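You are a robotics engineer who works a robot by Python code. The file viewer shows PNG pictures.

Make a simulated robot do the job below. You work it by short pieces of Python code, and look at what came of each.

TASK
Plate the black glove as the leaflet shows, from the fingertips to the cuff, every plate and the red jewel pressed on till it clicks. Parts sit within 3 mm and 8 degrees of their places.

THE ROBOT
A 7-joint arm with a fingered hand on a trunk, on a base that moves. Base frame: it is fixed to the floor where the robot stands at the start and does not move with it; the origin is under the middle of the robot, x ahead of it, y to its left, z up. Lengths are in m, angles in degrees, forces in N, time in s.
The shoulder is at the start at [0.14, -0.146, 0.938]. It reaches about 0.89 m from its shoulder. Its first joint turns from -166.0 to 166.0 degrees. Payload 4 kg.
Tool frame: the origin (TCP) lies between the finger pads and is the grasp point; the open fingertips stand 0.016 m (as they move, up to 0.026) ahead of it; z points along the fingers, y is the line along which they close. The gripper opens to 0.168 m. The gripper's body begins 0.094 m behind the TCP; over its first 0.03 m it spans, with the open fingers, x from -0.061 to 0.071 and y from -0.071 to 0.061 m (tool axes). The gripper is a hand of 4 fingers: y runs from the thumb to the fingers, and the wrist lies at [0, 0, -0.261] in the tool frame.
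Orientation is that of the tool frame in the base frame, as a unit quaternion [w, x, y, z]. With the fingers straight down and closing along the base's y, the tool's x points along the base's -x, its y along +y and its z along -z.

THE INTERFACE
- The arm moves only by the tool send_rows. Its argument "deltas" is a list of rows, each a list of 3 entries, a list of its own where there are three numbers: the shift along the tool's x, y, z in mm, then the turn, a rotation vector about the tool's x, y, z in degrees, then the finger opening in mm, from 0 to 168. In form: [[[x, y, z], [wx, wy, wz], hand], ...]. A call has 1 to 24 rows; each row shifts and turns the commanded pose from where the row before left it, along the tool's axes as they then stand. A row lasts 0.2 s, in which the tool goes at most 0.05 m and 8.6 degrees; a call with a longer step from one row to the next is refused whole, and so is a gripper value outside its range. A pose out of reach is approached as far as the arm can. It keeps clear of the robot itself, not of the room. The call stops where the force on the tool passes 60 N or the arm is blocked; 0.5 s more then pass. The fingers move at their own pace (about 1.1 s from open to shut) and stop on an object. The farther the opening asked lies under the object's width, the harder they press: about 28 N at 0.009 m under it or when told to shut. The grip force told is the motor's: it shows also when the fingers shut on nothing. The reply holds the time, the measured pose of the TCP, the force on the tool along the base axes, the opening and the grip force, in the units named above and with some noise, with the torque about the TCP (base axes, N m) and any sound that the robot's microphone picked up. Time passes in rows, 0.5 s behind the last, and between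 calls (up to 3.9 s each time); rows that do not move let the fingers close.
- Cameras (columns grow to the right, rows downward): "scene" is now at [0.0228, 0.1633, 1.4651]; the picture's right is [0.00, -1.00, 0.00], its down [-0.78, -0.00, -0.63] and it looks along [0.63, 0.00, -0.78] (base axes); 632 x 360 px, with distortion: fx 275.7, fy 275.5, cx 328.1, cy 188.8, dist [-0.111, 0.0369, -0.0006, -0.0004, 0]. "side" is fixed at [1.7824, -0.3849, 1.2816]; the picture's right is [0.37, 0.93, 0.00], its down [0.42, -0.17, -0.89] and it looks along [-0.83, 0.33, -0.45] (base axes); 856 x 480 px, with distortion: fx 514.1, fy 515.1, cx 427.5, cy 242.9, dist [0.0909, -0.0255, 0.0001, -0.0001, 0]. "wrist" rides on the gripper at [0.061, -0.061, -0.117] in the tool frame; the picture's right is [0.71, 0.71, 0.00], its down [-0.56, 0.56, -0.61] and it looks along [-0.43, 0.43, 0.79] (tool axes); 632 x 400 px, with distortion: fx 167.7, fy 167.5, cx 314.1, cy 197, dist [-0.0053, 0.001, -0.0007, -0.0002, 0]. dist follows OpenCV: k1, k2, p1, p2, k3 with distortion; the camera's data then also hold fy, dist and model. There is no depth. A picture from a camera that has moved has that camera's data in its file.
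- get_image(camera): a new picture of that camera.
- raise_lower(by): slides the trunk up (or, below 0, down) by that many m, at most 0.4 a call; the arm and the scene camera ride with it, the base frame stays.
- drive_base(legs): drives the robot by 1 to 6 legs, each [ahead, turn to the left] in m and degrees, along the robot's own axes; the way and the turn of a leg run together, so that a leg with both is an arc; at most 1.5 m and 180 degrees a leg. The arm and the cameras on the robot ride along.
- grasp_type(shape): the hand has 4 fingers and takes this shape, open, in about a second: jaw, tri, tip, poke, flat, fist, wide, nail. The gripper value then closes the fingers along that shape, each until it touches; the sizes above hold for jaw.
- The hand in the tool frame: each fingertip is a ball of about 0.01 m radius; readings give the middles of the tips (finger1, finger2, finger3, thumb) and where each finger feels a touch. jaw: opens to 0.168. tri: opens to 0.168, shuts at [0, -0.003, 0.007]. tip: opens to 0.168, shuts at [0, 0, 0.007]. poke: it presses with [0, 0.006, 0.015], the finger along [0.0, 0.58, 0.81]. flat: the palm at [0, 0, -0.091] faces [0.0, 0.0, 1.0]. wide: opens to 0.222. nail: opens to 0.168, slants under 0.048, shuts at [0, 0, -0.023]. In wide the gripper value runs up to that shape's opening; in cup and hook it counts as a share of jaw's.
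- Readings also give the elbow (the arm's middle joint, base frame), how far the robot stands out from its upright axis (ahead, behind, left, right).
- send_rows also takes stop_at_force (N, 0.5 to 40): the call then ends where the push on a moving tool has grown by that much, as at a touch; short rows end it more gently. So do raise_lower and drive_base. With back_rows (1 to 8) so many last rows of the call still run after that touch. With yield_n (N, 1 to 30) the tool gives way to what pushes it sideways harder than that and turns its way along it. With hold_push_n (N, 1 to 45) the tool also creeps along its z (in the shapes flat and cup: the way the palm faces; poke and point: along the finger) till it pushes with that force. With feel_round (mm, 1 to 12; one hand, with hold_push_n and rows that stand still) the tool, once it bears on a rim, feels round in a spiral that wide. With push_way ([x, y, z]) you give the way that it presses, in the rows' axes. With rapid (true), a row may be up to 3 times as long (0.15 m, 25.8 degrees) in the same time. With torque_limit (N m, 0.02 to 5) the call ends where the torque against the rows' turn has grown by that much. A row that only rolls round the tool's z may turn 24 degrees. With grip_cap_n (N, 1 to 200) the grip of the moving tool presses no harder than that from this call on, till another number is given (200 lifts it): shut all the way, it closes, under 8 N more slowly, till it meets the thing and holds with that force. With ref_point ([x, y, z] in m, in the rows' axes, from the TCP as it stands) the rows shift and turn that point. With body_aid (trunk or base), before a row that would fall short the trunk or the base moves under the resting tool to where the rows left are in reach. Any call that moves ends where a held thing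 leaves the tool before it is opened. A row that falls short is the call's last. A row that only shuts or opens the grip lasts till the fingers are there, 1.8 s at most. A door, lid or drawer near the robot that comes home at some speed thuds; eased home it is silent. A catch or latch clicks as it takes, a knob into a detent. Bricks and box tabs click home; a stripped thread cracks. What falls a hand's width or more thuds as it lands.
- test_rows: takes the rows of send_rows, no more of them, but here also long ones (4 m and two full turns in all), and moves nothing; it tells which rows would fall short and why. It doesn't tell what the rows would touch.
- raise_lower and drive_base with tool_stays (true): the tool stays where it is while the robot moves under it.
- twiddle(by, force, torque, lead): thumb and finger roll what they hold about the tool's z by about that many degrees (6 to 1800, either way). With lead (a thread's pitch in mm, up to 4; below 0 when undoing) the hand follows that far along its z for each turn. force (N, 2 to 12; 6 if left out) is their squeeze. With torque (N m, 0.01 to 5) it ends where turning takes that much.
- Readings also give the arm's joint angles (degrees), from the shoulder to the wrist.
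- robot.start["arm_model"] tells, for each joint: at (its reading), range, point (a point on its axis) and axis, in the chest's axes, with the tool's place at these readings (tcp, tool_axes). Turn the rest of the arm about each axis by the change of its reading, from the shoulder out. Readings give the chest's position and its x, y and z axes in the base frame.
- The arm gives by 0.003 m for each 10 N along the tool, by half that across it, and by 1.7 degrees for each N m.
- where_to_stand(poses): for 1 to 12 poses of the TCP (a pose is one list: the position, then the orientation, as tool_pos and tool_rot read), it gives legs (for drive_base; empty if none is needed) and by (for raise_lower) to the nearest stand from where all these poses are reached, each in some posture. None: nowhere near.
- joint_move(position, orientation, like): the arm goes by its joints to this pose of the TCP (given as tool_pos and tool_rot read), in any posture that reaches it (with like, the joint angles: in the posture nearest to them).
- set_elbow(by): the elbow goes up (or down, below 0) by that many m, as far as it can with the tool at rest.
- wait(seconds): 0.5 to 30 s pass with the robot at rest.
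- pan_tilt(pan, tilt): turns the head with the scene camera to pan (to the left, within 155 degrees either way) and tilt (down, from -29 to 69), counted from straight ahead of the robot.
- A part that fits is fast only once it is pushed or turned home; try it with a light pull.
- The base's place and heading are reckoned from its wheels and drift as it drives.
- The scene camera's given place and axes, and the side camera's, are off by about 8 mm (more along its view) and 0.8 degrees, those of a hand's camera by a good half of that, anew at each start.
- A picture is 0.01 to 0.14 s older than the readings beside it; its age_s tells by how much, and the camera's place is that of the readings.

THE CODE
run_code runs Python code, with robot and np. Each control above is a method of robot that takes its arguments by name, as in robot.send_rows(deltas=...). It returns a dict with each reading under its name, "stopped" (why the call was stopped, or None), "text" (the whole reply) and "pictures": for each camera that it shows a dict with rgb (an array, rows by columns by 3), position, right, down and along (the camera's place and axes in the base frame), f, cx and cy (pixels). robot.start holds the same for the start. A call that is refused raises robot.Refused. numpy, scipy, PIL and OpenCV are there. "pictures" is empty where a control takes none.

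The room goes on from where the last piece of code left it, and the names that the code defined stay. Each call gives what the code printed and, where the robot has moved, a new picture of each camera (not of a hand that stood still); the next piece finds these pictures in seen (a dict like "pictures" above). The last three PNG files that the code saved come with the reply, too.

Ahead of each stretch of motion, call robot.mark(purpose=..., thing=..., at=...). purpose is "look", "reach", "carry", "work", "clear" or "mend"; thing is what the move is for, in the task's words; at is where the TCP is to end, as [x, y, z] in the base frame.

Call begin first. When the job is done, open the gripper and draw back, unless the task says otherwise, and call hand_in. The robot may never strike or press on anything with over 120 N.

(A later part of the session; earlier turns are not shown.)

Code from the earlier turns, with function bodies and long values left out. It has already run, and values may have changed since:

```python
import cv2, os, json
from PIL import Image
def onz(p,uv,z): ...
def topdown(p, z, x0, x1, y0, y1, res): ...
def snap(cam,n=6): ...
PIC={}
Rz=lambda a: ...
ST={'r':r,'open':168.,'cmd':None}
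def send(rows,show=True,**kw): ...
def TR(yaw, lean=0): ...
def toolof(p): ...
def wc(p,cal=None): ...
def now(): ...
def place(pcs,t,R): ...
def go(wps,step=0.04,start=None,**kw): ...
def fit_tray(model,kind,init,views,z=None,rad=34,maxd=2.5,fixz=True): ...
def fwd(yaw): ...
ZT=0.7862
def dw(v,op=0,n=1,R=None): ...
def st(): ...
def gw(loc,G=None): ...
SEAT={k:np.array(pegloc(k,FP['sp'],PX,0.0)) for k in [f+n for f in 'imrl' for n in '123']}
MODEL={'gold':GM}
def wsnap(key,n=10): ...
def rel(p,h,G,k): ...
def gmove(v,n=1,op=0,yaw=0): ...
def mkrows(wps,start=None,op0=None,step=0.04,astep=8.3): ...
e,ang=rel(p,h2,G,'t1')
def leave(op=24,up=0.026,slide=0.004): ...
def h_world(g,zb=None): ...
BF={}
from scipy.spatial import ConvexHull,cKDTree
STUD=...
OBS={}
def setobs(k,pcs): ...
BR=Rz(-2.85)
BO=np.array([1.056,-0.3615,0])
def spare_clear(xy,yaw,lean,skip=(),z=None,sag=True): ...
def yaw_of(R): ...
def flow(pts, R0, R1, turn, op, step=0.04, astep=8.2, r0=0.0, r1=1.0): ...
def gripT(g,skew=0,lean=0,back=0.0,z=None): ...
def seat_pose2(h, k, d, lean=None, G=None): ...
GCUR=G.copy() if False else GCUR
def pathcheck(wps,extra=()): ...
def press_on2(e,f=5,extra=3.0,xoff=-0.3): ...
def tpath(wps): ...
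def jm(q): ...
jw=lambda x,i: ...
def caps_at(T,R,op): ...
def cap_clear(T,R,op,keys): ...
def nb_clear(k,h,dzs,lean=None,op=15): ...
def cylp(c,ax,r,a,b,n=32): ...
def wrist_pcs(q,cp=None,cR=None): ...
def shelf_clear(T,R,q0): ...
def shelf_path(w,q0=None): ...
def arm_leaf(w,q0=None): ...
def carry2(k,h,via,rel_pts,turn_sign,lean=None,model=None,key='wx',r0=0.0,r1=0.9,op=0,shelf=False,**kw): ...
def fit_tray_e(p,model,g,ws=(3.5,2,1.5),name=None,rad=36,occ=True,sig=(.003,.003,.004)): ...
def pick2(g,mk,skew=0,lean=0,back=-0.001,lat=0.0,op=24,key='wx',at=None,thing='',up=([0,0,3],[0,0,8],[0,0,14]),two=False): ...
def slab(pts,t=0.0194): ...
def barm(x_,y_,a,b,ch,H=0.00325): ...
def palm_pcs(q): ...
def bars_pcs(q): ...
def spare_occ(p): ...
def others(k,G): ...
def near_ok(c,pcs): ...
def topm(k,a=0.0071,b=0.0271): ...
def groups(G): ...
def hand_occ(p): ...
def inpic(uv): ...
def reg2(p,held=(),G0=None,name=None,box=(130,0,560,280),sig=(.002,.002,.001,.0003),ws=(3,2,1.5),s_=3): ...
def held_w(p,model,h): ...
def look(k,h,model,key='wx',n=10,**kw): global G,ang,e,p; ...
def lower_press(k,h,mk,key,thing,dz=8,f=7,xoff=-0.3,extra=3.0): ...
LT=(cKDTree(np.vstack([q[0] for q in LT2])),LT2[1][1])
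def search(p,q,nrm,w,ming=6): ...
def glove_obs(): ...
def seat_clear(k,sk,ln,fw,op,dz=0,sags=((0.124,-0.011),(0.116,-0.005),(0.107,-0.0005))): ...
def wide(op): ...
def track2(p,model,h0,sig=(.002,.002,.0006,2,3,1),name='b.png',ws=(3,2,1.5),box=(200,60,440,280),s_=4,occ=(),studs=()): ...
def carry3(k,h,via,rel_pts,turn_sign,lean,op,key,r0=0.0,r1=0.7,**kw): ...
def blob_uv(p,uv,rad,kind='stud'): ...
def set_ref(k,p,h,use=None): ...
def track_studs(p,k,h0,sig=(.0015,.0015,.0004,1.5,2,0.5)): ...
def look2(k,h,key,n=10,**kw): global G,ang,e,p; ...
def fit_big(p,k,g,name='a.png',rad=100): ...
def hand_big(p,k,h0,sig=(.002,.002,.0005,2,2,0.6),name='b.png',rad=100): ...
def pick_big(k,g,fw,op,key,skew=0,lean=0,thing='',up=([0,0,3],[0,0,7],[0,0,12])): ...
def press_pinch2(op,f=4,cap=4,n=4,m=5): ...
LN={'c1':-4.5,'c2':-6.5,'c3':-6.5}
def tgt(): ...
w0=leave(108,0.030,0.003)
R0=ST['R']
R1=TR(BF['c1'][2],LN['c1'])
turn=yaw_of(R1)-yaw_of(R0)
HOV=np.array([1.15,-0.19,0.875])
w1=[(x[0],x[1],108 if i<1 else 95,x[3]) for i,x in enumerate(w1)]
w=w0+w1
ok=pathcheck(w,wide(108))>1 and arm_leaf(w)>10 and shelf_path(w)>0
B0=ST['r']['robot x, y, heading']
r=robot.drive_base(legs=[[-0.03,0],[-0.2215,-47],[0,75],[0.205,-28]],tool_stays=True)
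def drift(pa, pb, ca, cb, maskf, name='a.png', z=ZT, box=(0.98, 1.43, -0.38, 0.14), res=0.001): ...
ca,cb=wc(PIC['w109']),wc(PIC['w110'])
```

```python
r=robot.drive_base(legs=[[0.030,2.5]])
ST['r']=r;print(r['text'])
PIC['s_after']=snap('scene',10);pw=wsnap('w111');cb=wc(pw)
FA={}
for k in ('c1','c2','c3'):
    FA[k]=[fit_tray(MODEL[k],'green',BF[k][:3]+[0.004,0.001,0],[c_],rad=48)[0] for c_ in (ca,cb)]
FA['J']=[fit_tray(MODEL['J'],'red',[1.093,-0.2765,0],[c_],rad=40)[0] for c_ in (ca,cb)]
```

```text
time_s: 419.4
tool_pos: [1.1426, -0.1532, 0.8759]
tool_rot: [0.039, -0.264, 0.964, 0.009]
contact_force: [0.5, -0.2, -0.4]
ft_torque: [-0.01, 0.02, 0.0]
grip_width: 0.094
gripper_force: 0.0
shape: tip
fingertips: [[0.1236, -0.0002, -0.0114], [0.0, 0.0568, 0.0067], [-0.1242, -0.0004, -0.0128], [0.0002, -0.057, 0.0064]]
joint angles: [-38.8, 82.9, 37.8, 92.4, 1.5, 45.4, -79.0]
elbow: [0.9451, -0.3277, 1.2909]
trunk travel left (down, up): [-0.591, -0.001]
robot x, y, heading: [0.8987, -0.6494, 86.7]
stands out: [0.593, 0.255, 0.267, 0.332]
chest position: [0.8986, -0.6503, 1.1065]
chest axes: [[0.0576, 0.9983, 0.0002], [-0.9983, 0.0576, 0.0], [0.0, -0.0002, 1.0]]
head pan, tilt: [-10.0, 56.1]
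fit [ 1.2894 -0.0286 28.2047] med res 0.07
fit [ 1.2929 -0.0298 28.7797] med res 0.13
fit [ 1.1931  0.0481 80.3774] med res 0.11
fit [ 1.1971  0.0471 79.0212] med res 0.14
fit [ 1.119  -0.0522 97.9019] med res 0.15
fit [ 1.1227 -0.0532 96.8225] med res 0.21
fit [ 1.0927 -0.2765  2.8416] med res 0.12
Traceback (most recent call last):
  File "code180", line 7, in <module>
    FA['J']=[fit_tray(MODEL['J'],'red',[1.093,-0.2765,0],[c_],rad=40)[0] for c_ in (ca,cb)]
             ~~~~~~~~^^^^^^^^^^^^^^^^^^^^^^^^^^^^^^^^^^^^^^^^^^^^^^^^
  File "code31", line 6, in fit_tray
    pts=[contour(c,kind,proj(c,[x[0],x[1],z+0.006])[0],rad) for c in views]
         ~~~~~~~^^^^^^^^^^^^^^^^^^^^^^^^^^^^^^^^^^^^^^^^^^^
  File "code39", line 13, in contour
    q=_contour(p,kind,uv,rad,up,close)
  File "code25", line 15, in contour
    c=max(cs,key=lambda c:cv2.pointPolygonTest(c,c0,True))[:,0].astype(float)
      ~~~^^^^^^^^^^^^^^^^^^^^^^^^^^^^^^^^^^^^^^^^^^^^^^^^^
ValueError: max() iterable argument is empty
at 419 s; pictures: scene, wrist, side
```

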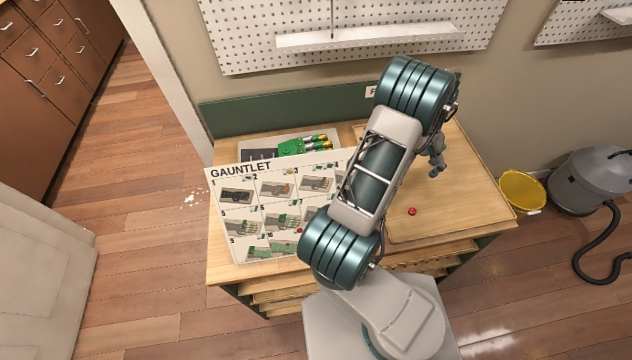

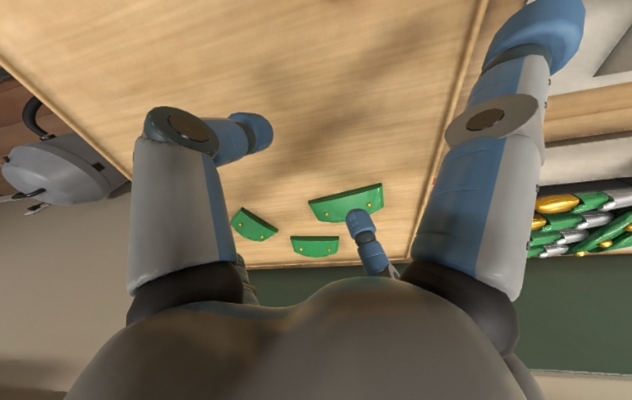

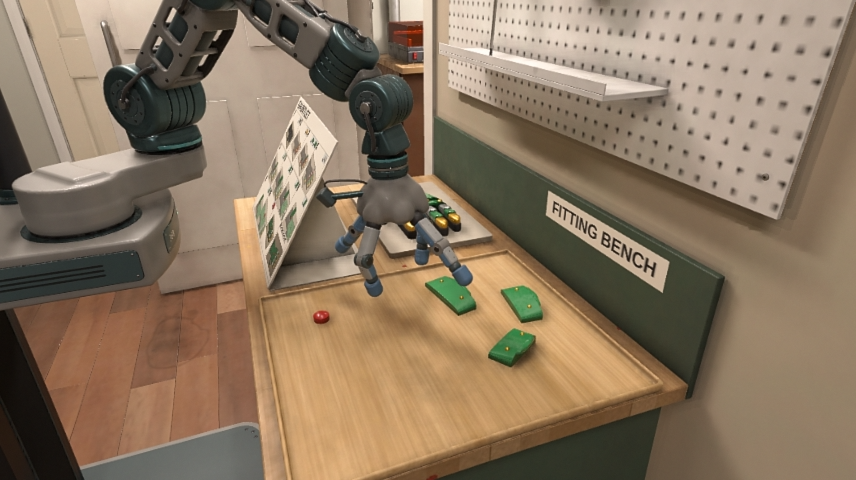

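```python
DR=np.array([0.0036,0.0,0.0])
CP=np.array(r['chest position']);CR=np.array(r['chest axes']).T;print(CR)
GOLD0=GCUR.copy();GCUR=GCUR+np.array([0.0035,0.0008,0,0.0]);BO=BO+DR
LT=(cKDTree(LT[0].data+DR),np.c_[LT[1][:,:3],LT[1][:,3]-LT[1][:,:3]@DR])
for k in list(OBS):
    if k[0]=='P' or k=='glove': OBS.pop(k)
glove_obs()
BFN={k:FA[k][1].copy() for k in ('c1','c2','c3')};BFN['c2'][2]=79.6;BFN['c3'][2]=97.4
for k in BFN: setobs(k,place(MODEL[k]+STUD[k],np.r_[BFN[k][:2],ZT],Rz(BFN[k][2])))
JXY=np.array([1.0950,-0.2768]);setobs('jewel',place(MODEL['J'],np.r_[JXY,ZT],Rz(0)))
for k,op in (('c1',93),('c2',110),('c3',125)):
    g=BFN[k];T,R=gripT(g,0,LN[k],back=-0.0015)
    print(k,spare_clear(g[:2]+0.0015*fwd(g[2])[:2],g[2],LN[k],skip=(k,),sag=False),spare_clear(g[:2]+0.0015*fwd(g[2])[:2],g[2],LN[k],skip=(k,)),cap_clear(T,R,op,['c1','c2','c3']))
    print(np.vstack(MODEL[k]).min(0),np.vstack(MODEL[k]).max(0))
```

```text
[[ 0.0576 -0.9983  0.    ]
 [ 0.9983  0.0576 -0.0002]
 [ 0.0002  0.      1.    ]]
c1 [(np.float64(28.1), 'floor'), (np.float64(8.6), 'floor')] [(np.float64(16.3), 'floor'), (np.float64(-0.5), 'floor')] {'c1': [9.2, 9.2], 'c2': [13.6, 117.9], 'c3': [93.9, 131.6]}
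[-0.0189 -0.0393  0.    ] [0.0261 0.0393 0.0216]
c2 [(np.float64(-14.8), 'wall'), (0.0, 'c3')] [(np.float64(-14.8), 'wall'), (-11.9, 'c3')] {'c1': [129.9, 22.6], 'c2': [9.5, 9.5], 'c3': [74.5, 99.0]}
[-0.0185 -0.0476  0.    ] [0.0258 0.0476 0.0215]
c3 [(np.float64(32.3), 'floor'), (np.float64(4.2), 'floor')] [(np.float64(20.0), 'floor'), (np.float64(-4.3), 'floor')] {'c1': [204.3, 59.7], 'c2': [127.6, 57.8], 'c3': [8.9, 8.9]}
[-0.0183 -0.0554  0.    ] [0.0258 0.0554 0.0222]
at 419 s; pictures: none, as the robot has not moved
```

```python
k='c1';op=93;g=BFN[k];T,R1=gripT(g,0,LN[k],back=-0.0015)
p0=st();R0=ST['R'];turn=yaw_of(R1)-yaw_of(R0)
w=flow([p0,[1.235,-0.075,0.862],T+[-0.004,-0.003,0.034],T+[0,0,0.022]],R0,R1,turn,op,step=0.04)
ok=pathcheck(w,wide(op))>1 and arm_leaf(w)>10 and shelf_path(w+[(T,R1)])>0
tpath(w+[(T,R1,op)])
if ok:
    robot.mark(purpose='reach',thing='first cuff plate',at=T.tolist())
    go(w);pw=wsnap('w112');g=fit_big(pw,k,g)
```

```text
path 7 {'leaflet': (98.2, 0, 1), 'wall': (113.2, 6, 0), 'shelf': (79.2, 5, 13), 'tray': (18.4, 6, 14)}
arm-leaflet [131, 137, 141, 134, 117, 106, 100] [ -1.  41.  68.  46.   3.  62. -75.] 0.0
shelf (conservative by 4 mm) [162.3, 141.4, 118.6, 96.2, 74.6, 61.9, 65.1, 79.9] [ -1.  41.  71.  45.   3.  60. -74.] 0.0
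8 every row is in reach
t 421.2 p [ 1.296  -0.0287  0.8284] yaw 29.2 z [ 0.067  0.038 -0.997] F [0.7, 0.5, 0.9] T [0.03, 0.0, -0.02] w 0.0925 g 0.0 q [-0.1, 39.8, 68.0, 46.1, 2.8, 61.6, -74.6] chest z 1.1065 ["joints allow a turn about the tool's z of: [250.0, -100.0]"]
  cam-pose [ 1.2955 -0.0277  0.8285] err mm [1.7 1.7 1.7] deg [0.02 0.11 0.28] rows 7
fit [ 1.293  -0.0273 28.8051] res 0.23 170
at 421 s; pictures: scene, wrist, side, a.png
```

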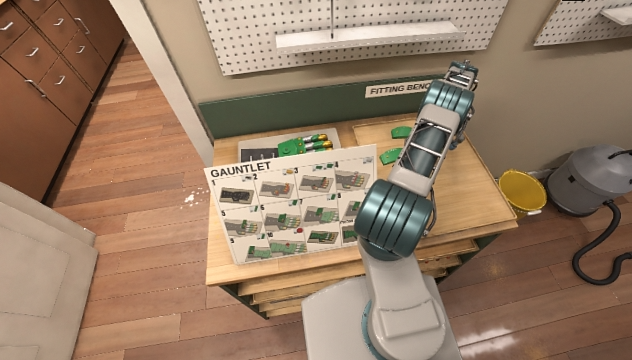

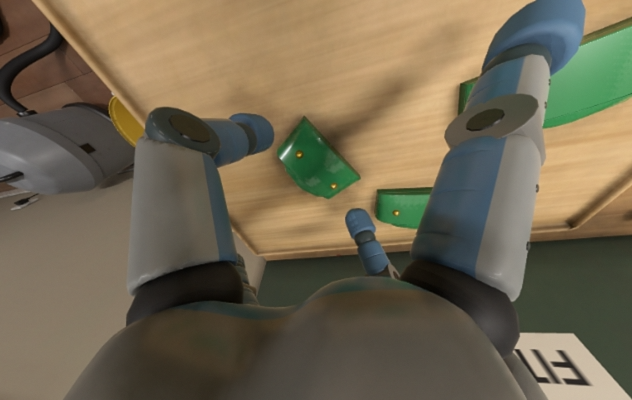

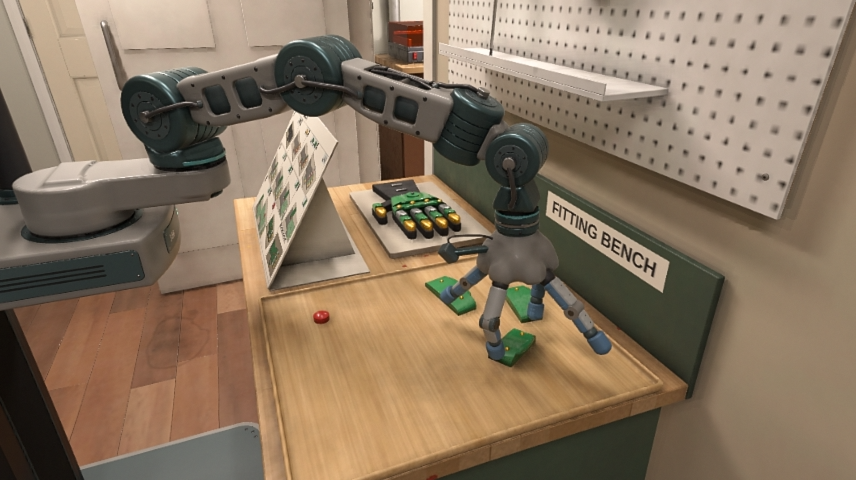

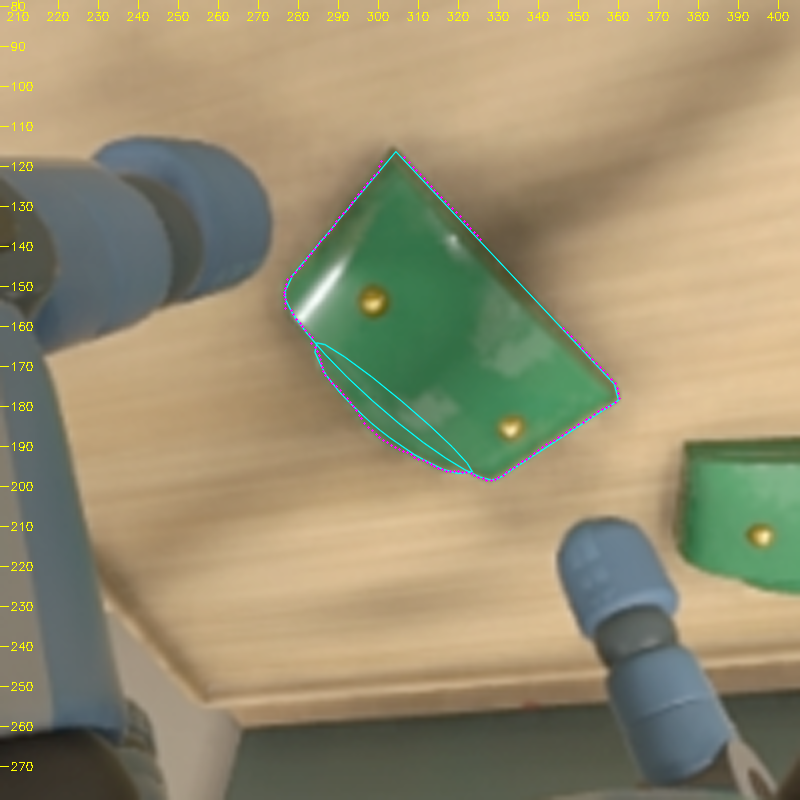

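```python
X=onz(wc(pw),[[266,260],[330,255.7],[403,250.5]],0.780);print(X,((X-BO)@BR).round(4))
T,R1=gripT(g,0,LN[k],back=-0.002)
go([(T+[0,0,0.007],R1,op,0.009),(T+[0,0,-0.0005],R1,op,0.004)]);r=press_pinch2(op)
pw=wsnap('w113');g3=fit_big(pw,k,g);h0=h_world(g3);print(h0,ST['r']['gripper_force'],ST['r']['grip_width'])
```

```text
[[1.4466 0.1571 0.78  ]
 [1.3234 0.1637 0.78  ]
 [1.2023 0.1697 0.78  ]] [[0.3607 0.5372 0.78  ]
 [0.2374 0.5376 0.78  ]
 [0.1161 0.5376 0.78  ]]
t 423.0 p [ 1.2917 -0.0248  0.8037] yaw 28.6 z [ 0.069  0.038 -0.997] F [-0.7, 0.1, -1.7] T [-0.05, -0.01, 0.02] w 0.0925 g 0.1 q [-0.8, 40.4, 71.7, 44.2, 2.7, 59.7, -73.9] chest z 1.1095 ["joints allow a turn about the tool's z of: [250.0, -100.0]"]
  cam-pose [ 1.2924 -0.0255  0.8038] err mm [-1.9  1.1 -0.5] deg [ 0.05  0.05 -0.17] rows 4
t 425.3 p [ 1.293  -0.0257  0.8041] yaw 28.6 z [ 0.071  0.039 -0.997] F [-0.5, 0.1, 3.8] T [0.0, 0.02, -0.03] w 0.0742 g 4.1 q [-0.7, 40.2, 71.8, 44.1, 2.7, 59.7, -73.8] chest z 1.1095 ['mean force: [0.0, -0.31, 3.99]', 'touch: [-, [0.0031, 0.044, 0.0135], -, [0.0034, -0.0432, 0.0126]]', "joints allow a turn about the tool's z of: [250.0, -100.0]"]
  tips [[0.1225, 0.0005, -0.0106], [-0.001, 0.0459, 0.0061], [-0.1221, -0.0004, -0.0105], [-0.0003, -0.0458, 0.0053]]
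fit [ 1.2912 -0.0248 28.8264] res 0.18 151
[ 0.0027  0.001   0.0172  0.2243  4.5978 -0.092 ] 4.1 0.0742
at 425 s; pictures: scene, wrist, side, a.png
```

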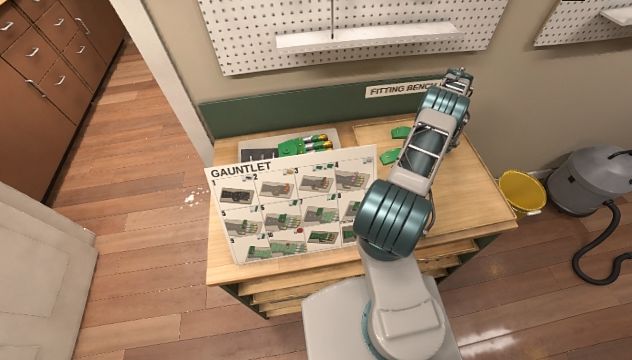

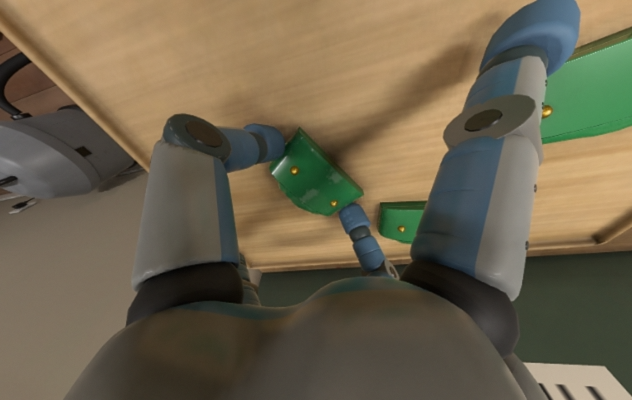

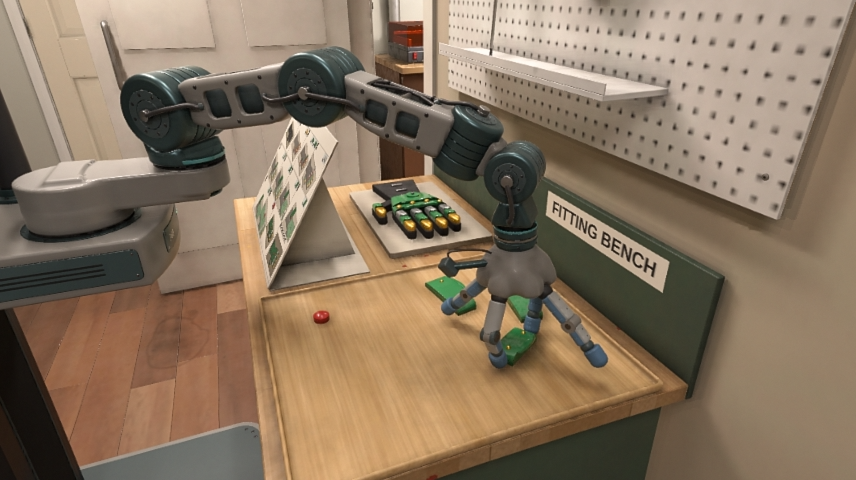

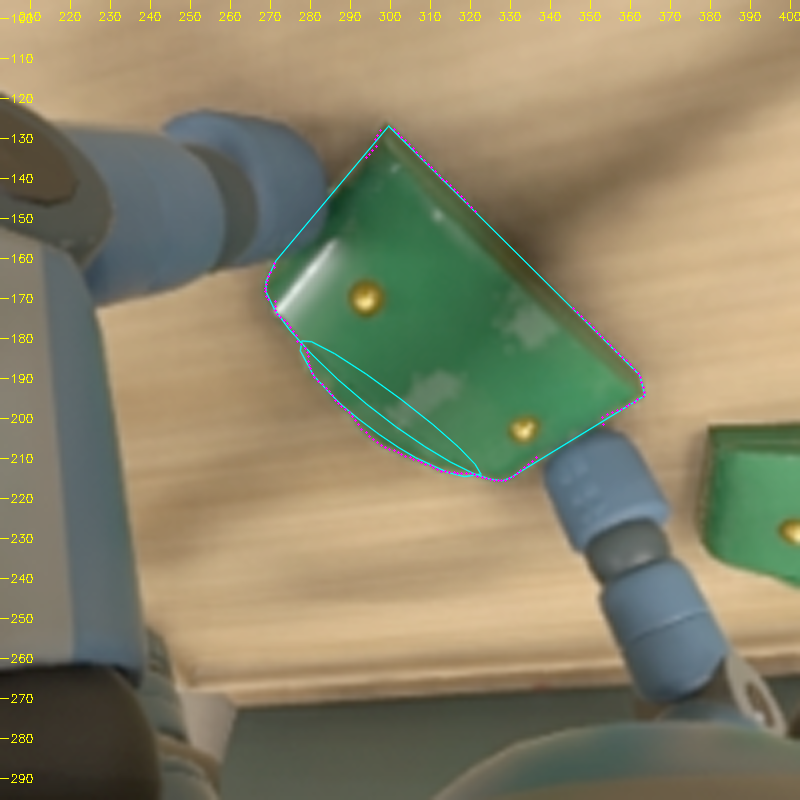

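```python
robot.mark(purpose='carry',thing='first cuff plate',at=(gw(SEAT[k],GCUR)+[0,0,0.017]).tolist())
st();r=send(sum([dw(v) for v in ([0,0,2],[0,0,3],[0,0,6],[0,0,11])],[]));print('  tips',r['fingertips'])
pw=wsnap('w114');h1=h0.copy();h1[2]+=0.0005;h=hand_big(pw,k,h1)
```

```text
t 427.3 p [ 1.2947 -0.0253  0.8231] yaw 28.6 z [ 0.069  0.038 -0.997] F [0.2, 1.3, -0.6] T [0.05, 0.0, -0.04] w 0.0727 g 3.9 q [-0.7, 40.3, 69.3, 44.8, 2.9, 61.6, -74.0] chest z 1.1095 ['touch: [-, [0.001, 0.0391, 0.0091], -, [0.0014, -0.039, 0.0081]]', "joints allow a turn about the tool's z of: [250.0, -100.0]"]
  tips [[0.1067, 0.0004, 0.0005], [-0.001, 0.0459, 0.0061], [-0.1073, -0.0006, 0.0007], [0.0, -0.0443, 0.0061]]
in hand mm [ 2.2  1.8 17.8] deg [ 0.5  4.  -0.4] res 0.25 152
at 427 s; pictures: scene, wrist, side, b.png
```

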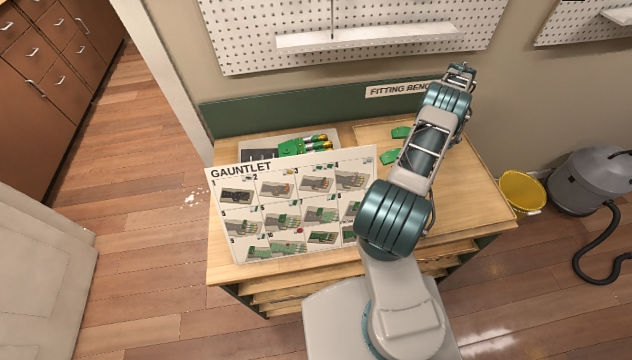

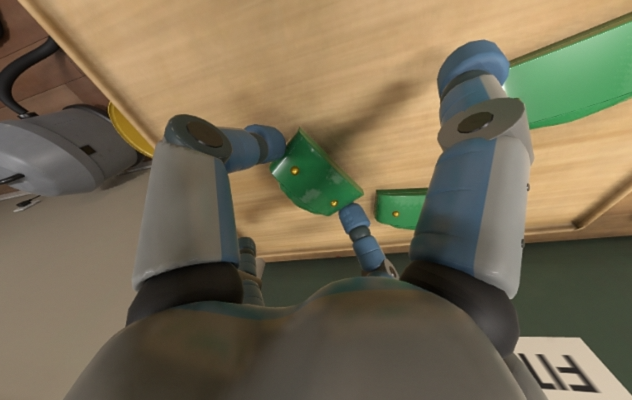

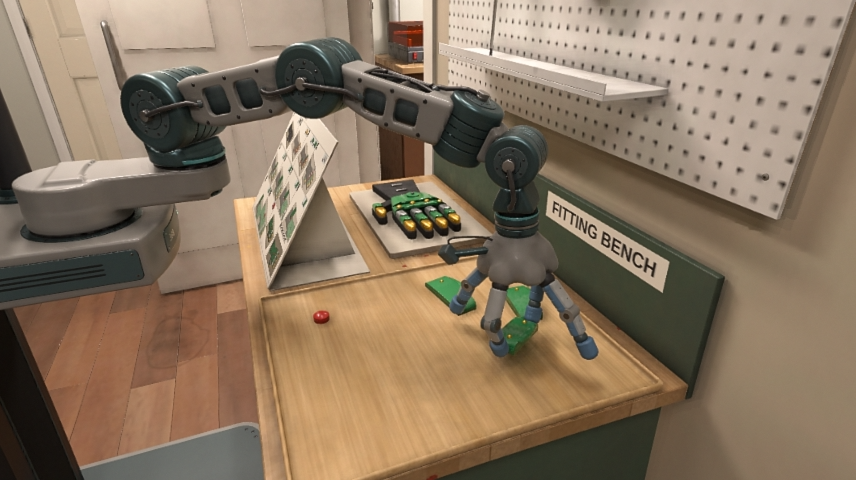

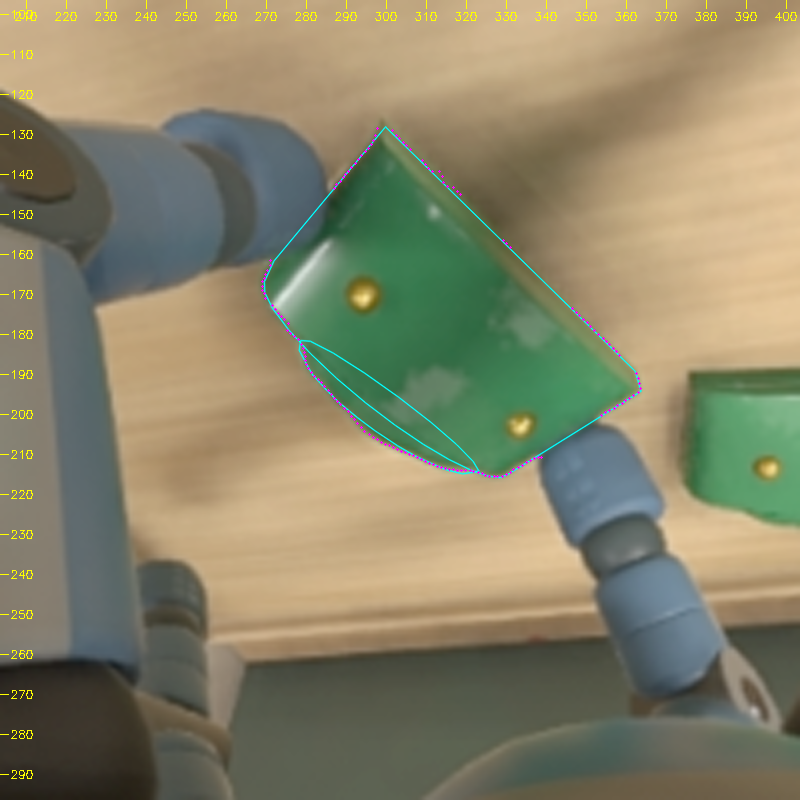

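```python
OBS.pop('c1',None)
h=np.array([0.0023,0.0016,0.0177,0.4,4.2,-0.3]);set_ref(k,pw,h)
via=[[1.28,-0.028,0.858],[1.16,-0.025,0.874],[0.98,-0.01,0.877],[0.82,0.012,0.877]]
rp=[[8,0,36],[-3,0,25],[-3,0,14]]
Ps=[seat_pose2(h,k,d,LN[k]) for d in rp];p0=st();R0=ST['R'];R1=Ps[-1][1];turn=((yaw_of(R1)-yaw_of(R0))+180)%360-180
w=flow([p0]+via+[q[0] for q in Ps[:-1]],R0,R1,turn,0,r0=0,r1=0.7,step=0.038)+[(Ps[-1][0],R1,0,0.012)]
print(turn,[x[0].round(3).tolist() for x in w])
ok=pathcheck(w,wide(80))>1 and arm_leaf(w)>10 and shelf_path(w)>0;tpath(w)
if ok and len(w)<=24:
    go(w);h=look2(k,h,'w115');print(ST['r']['fingertips'])
```

```text
[array([  2.5, -23.4,  15.5]), array([ 3.1, 23.1, 15.5])]
-31.670713819302648 [[1.287, -0.028, 0.847], [1.276, -0.028, 0.86], [1.254, -0.028, 0.866], [1.223, -0.027, 0.87], [1.186, -0.026, 0.873], [1.15, -0.025, 0.874], [1.115, -0.023, 0.875], [1.079, -0.02, 0.876], [1.041, -0.016, 0.877], [1.004, -0.012, 0.877], [0.966, -0.009, 0.877], [0.929, -0.004, 0.877], [0.893, 0.001, 0.877], [0.858, 0.007, 0.877], [0.825, 0.011, 0.877], [0.792, 0.016, 0.877], [0.761, 0.021, 0.875], [0.733, 0.025, 0.873], [0.712, 0.027, 0.871], [0.697, 0.028, 0.859], [0.697, 0.028, 0.848]]
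path 21 {'leaflet': (73.6, 8, 11), 'wall': (78.8, 20, 17), 'shelf': (34.2, 15, 13), 'tray': (35.6, 0, 3)}
arm-leaflet [102, 105, 107, 111, 120, 115, 111, 109, 110, 111, 111, 111, 111, 109, 108, 105, 101, 96, 92, 82, 75] [-52.  36.  61.  55.  10.  65.   7.] 0.0
shelf (conservative by 4 mm) [52.3, 47.6, 45.8, 45.2, 45.2, 45.3, 45.0, 44.0, 42.7, 41.4, 40.2, 38.5, 36.5, 34.4, 33.5, 32.8, 31.0, 27.4, 26.0, 29.2, 34.7] [-52.  36.  61.  55.  10.  65.   7.] 0.0
21 every row is in reach
t 431.9 p [0.6948 0.0289 0.845 ] yaw -3.0 z [ 0.082 -0.004 -0.997] F [0.5, -0.4, 0.1] T [0.04, -0.01, -0.03] w 0.0727 g 3.9 q [-51.0, 34.5, 61.9, 54.5, 10.4, 64.6, 6.9] chest z 1.1073 ['touch: [-, [0.0014, 0.039, 0.0084], -, [0.001, -0.0379, 0.0078]]', "joints allow a turn about the tool's z of: [220.0, -190.0]"]
  cam-pose [0.6953 0.0302 0.8446] err mm [-1.3  2.4 -3.3] deg [-0.07 -0.13  0.09] rows 21
 stud shift px [[0.1, -0.0], [0.2, -0.0]]
in hand mm [ 2.4  1.6 17.7] deg [ 0.6  4.1 -0.3]
reg2 d [1.3  2.35 0.73 0.2 ] sd [0.06 0.21 0.15 0.06] n [178, 30, 71] res 0.1
plate from seat c1 [-5.63  0.44 10.03] yaw,pitch,roll [ 0.  -0.5 -0.3]
[[0.1067, 0.0004, 0.0005], [-0.001, 0.0459, 0.0061], [-0.1073, -0.0006, 0.0007], [0.0, -0.0443, 0.0061]]
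at 432 s; pictures: scene, wrist, side, a.png
```

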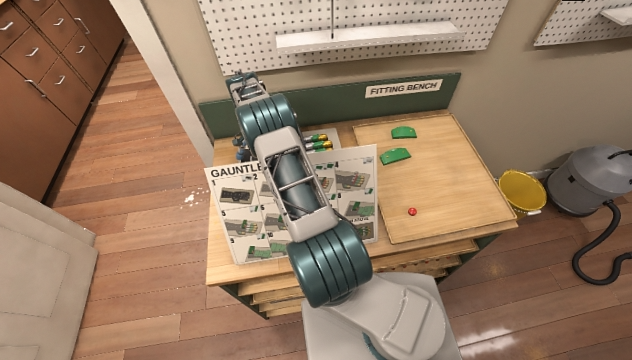

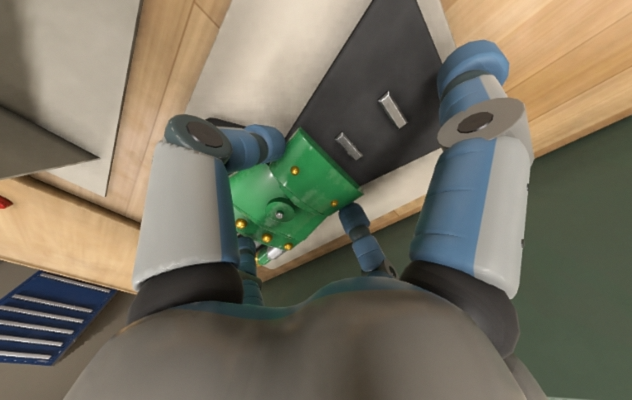

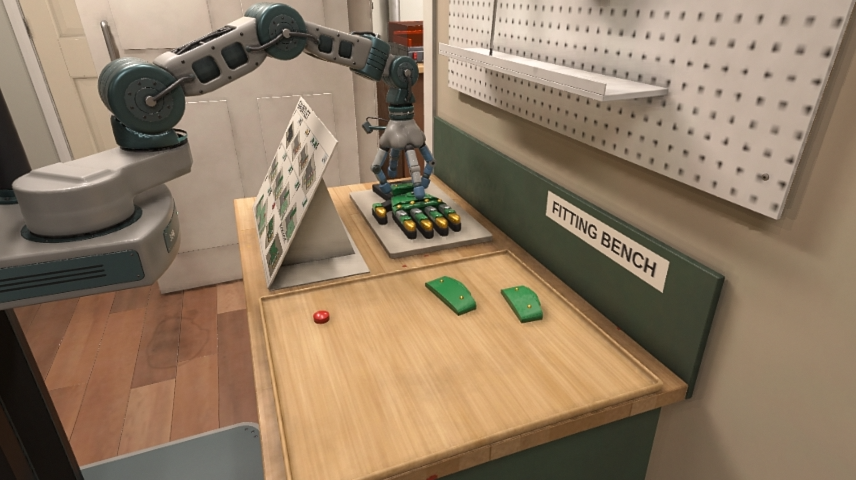

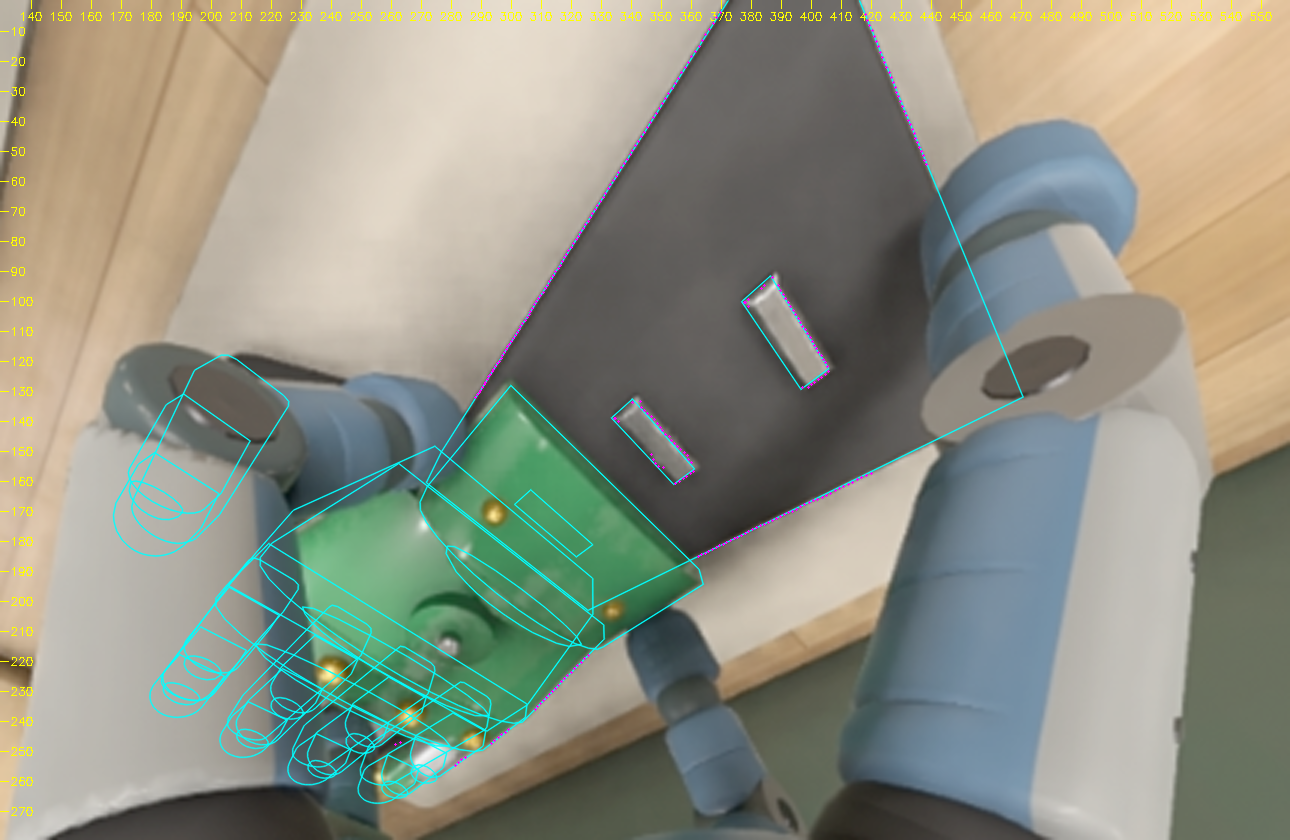

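```python
st();E=e*1000
r=send(gmove([-E[0]-1.0,-E[1],-1],2,yaw=-ang[0]*0.7)+gmove([0,0,-(E[2]-1-7)],1))
h=look2(k,h,'w116');print(ST['r']['fingertips'])
```

```text
t 432.9 p [0.7004 0.0287 0.8432] yaw -3.0 z [ 0.082 -0.004 -0.997] F [0.5, 0.4, 0.1] T [0.0, -0.03, 0.0] w 0.0727 g 3.7 q [-51.1, 35.3, 61.7, 55.4, 10.0, 63.9, 6.6] chest z 1.1073 ['touch: [-, [0.0006, 0.0391, 0.0075], -, [0.001, -0.0378, 0.0082]]', "joints allow a turn about the tool's z of: [220.0, -190.0]"]
 stud shift px [[0.0, -0.0], [0.2, -0.0]]
in hand mm [ 2.4  1.6 17.7] deg [ 0.6  4.1 -0.2]
reg2 d [1.07 1.14 0.82 0.21] sd [0.07 0.2  0.15 0.06] n [179, 29, 78] res 0.11
plate from seat c1 [-0.92 -0.24  7.94] yaw,pitch,roll [ 0.1 -0.5 -0.4]
[[0.1067, 0.0004, 0.0005], [-0.001, 0.0459, 0.0061], [-0.1073, -0.0006, 0.0007], [0.0, -0.0443, 0.0061]]
at 433 s; pictures: scene, wrist, side, a.png
```

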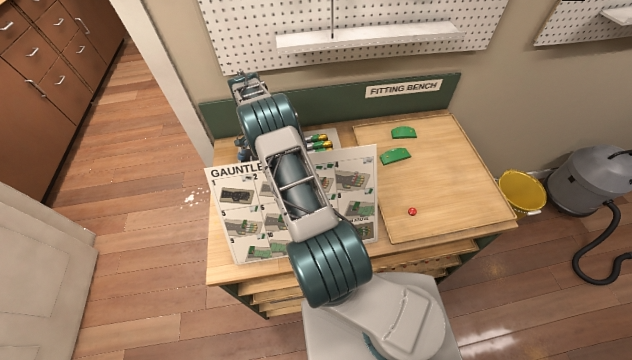

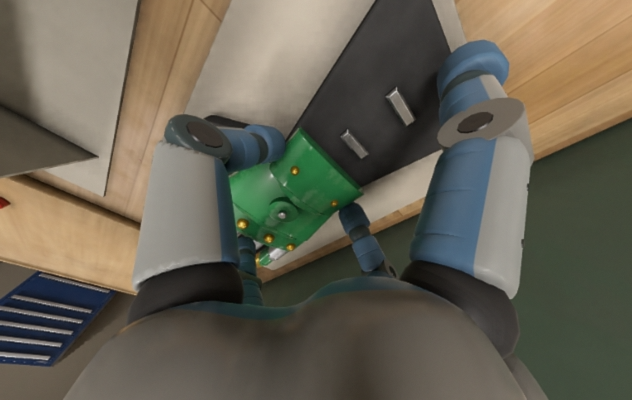

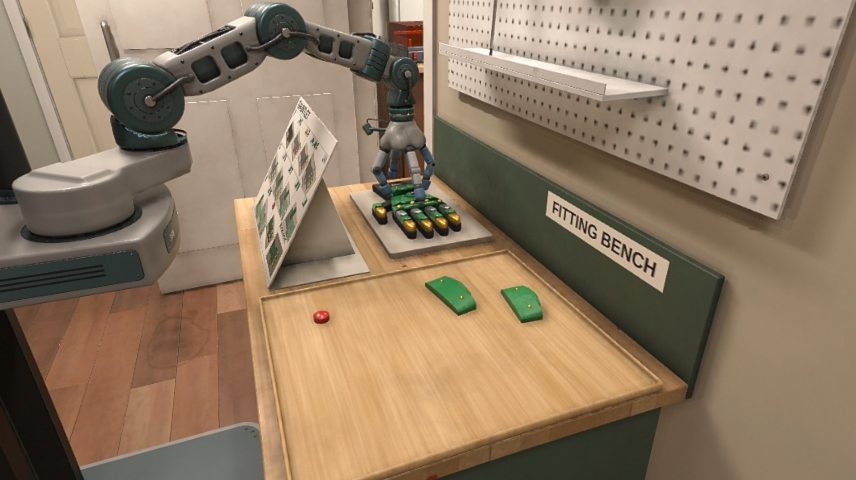

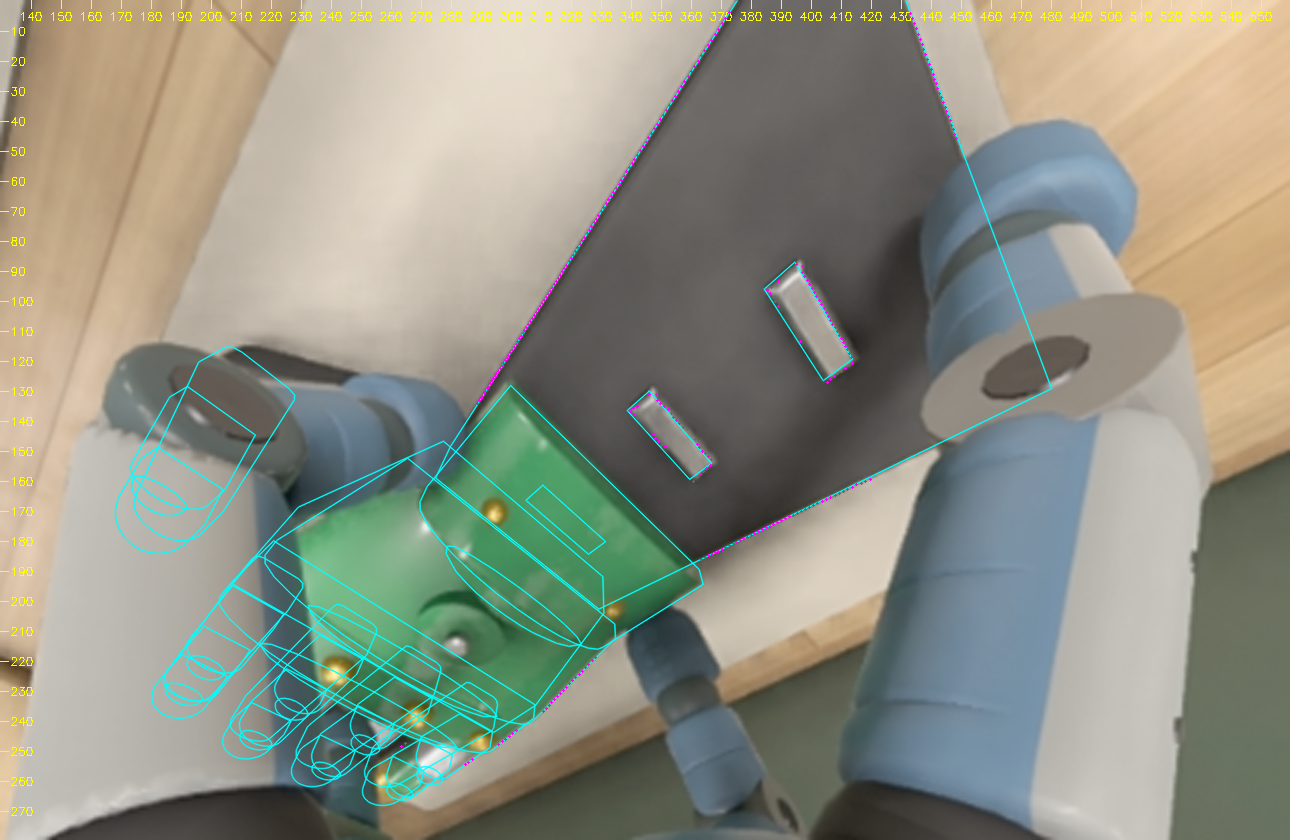

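```python
robot.mark(purpose='work',thing='first cuff plate',at=[float(v) for v in st()-[0,0,0.009]])
r=press_on2(e,f=9,extra=4.0,xoff=-0.3)
h=look2(k,h,'w117')
```

```text
t 435.6 p [0.7009 0.0291 0.835 ] yaw -3.1 z [ 0.092 -0.004 -0.996] F [-1.6, 0.5, 6.6] T [0.0, -0.44, -0.04] w 0.0726 g 4.0 q [-50.7, 34.5, 62.8, 55.1, 11.1, 63.0, 6.2] chest z 1.1074 ['touch: [-, [0.0011, 0.0381, 0.0084], [-0.1081, 0.0003, 0.0061], [0.001, -0.0377, 0.0081]]', "joints allow a turn about the tool's z of: [220.0, -190.0]"]
NO SNAP [[0.1067, 0.0004, 0.0005], [-0.001, 0.0459, 0.0061], [-0.1088, -0.0003, -0.0014], [0.0, -0.0443, 0.0061]]
 stud shift px [[0.2, 0.6], [0.2, 0.6]]
in hand mm [ 2.   2.1 17.6] deg [ 0.5  4.1 -0.2]
reg2 d [-0.29  0.22  1.06  0.06] sd [0.09 0.23 0.16 0.07] n [152, 30, 104] res 0.16
plate from seat c1 [ 1.9   1.68 -0.83] yaw,pitch,roll [ 0.1 -1.1 -0.1]
at 436 s; pictures: scene, wrist, side, a.png
```

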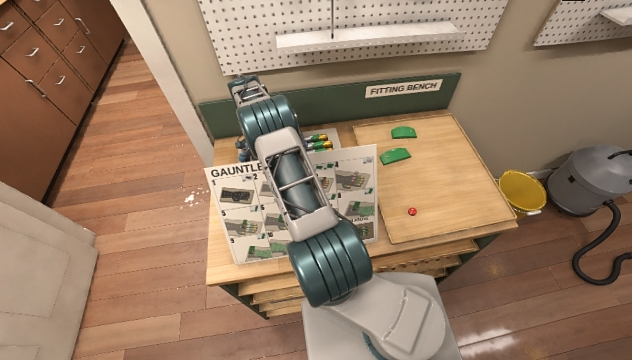

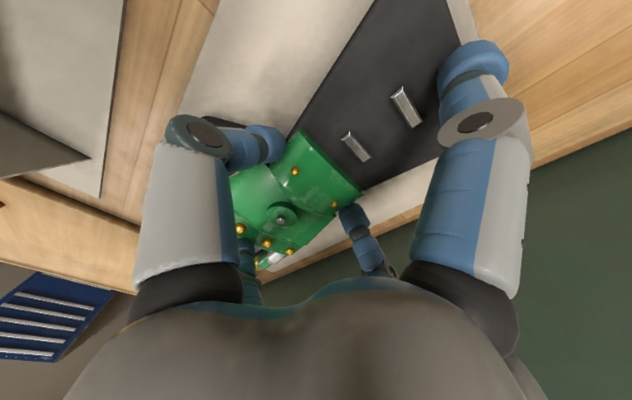

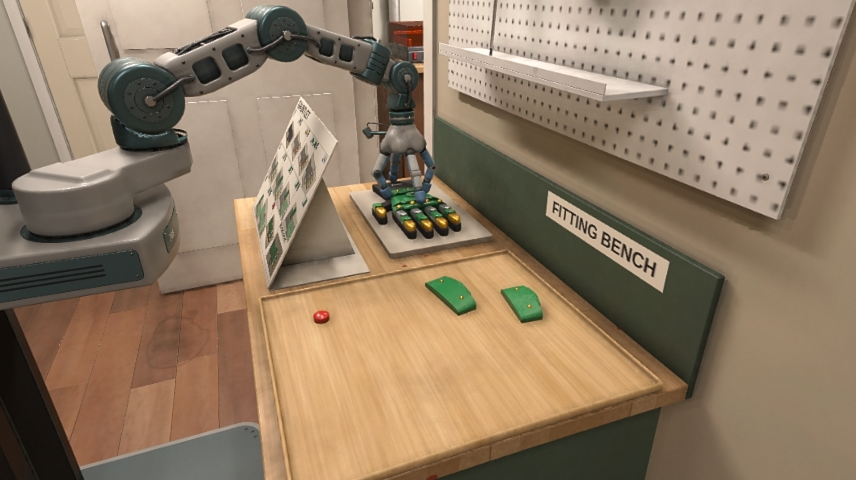

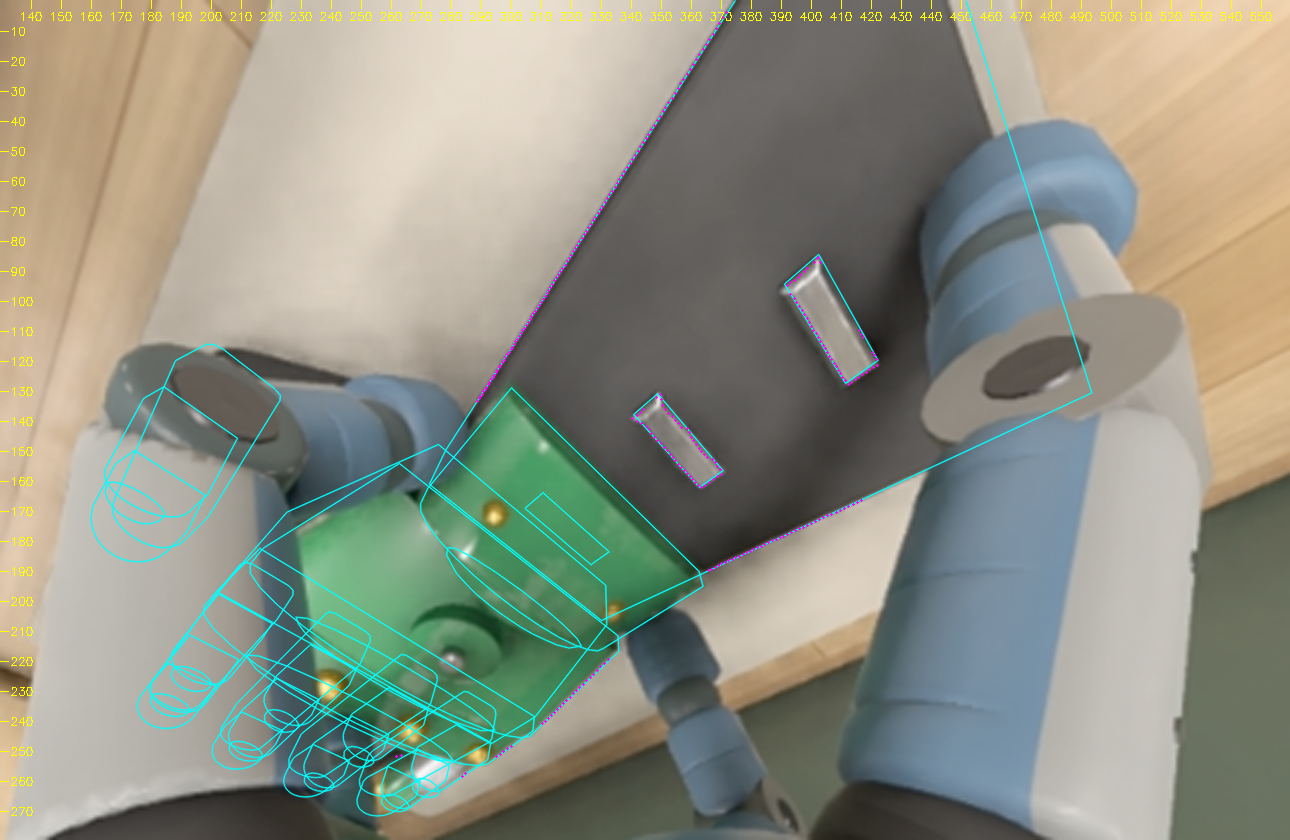

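```python
for key,hh in (('w116',np.array([0.0024,0.0016,0.0177,0.6,4.1,-0.2])),('w117',h)):
    pp=PIC[key]
    Gn=reg2(pp,held_w(pp,MODEL[k],hh),G0=GCUR+[0.0011,0.0011,0.0008,0.2],name='a.png',ws=(6,4,3,2,1.5));e,ang=rel(pp,hh,Gn,k)
print(toolof(PIC['w116'])[0],toolof(PIC['w117'])[0])
```

```text
reg2 d [-0.02  0.09  0.04  0.02] sd [0.07 0.2  0.15 0.06] n [179, 27, 76] res 0.1
plate from seat c1 [-0.95 -0.27  7.87] yaw,pitch,roll [ 0.  -0.5 -0.3]
reg2 d [-0.01 -0.03 -0.57  0.06] sd [0.06 0.2  0.14 0.06] n [174, 29, 88] res 0.11
plate from seat c1 [0.63 1.2  0.01] yaw,pitch,roll [-0.1 -1.1 -0.1]
[0.6998 0.0281 0.8426] [0.7009 0.0288 0.8339]
at 436 s; pictures: a.png
```

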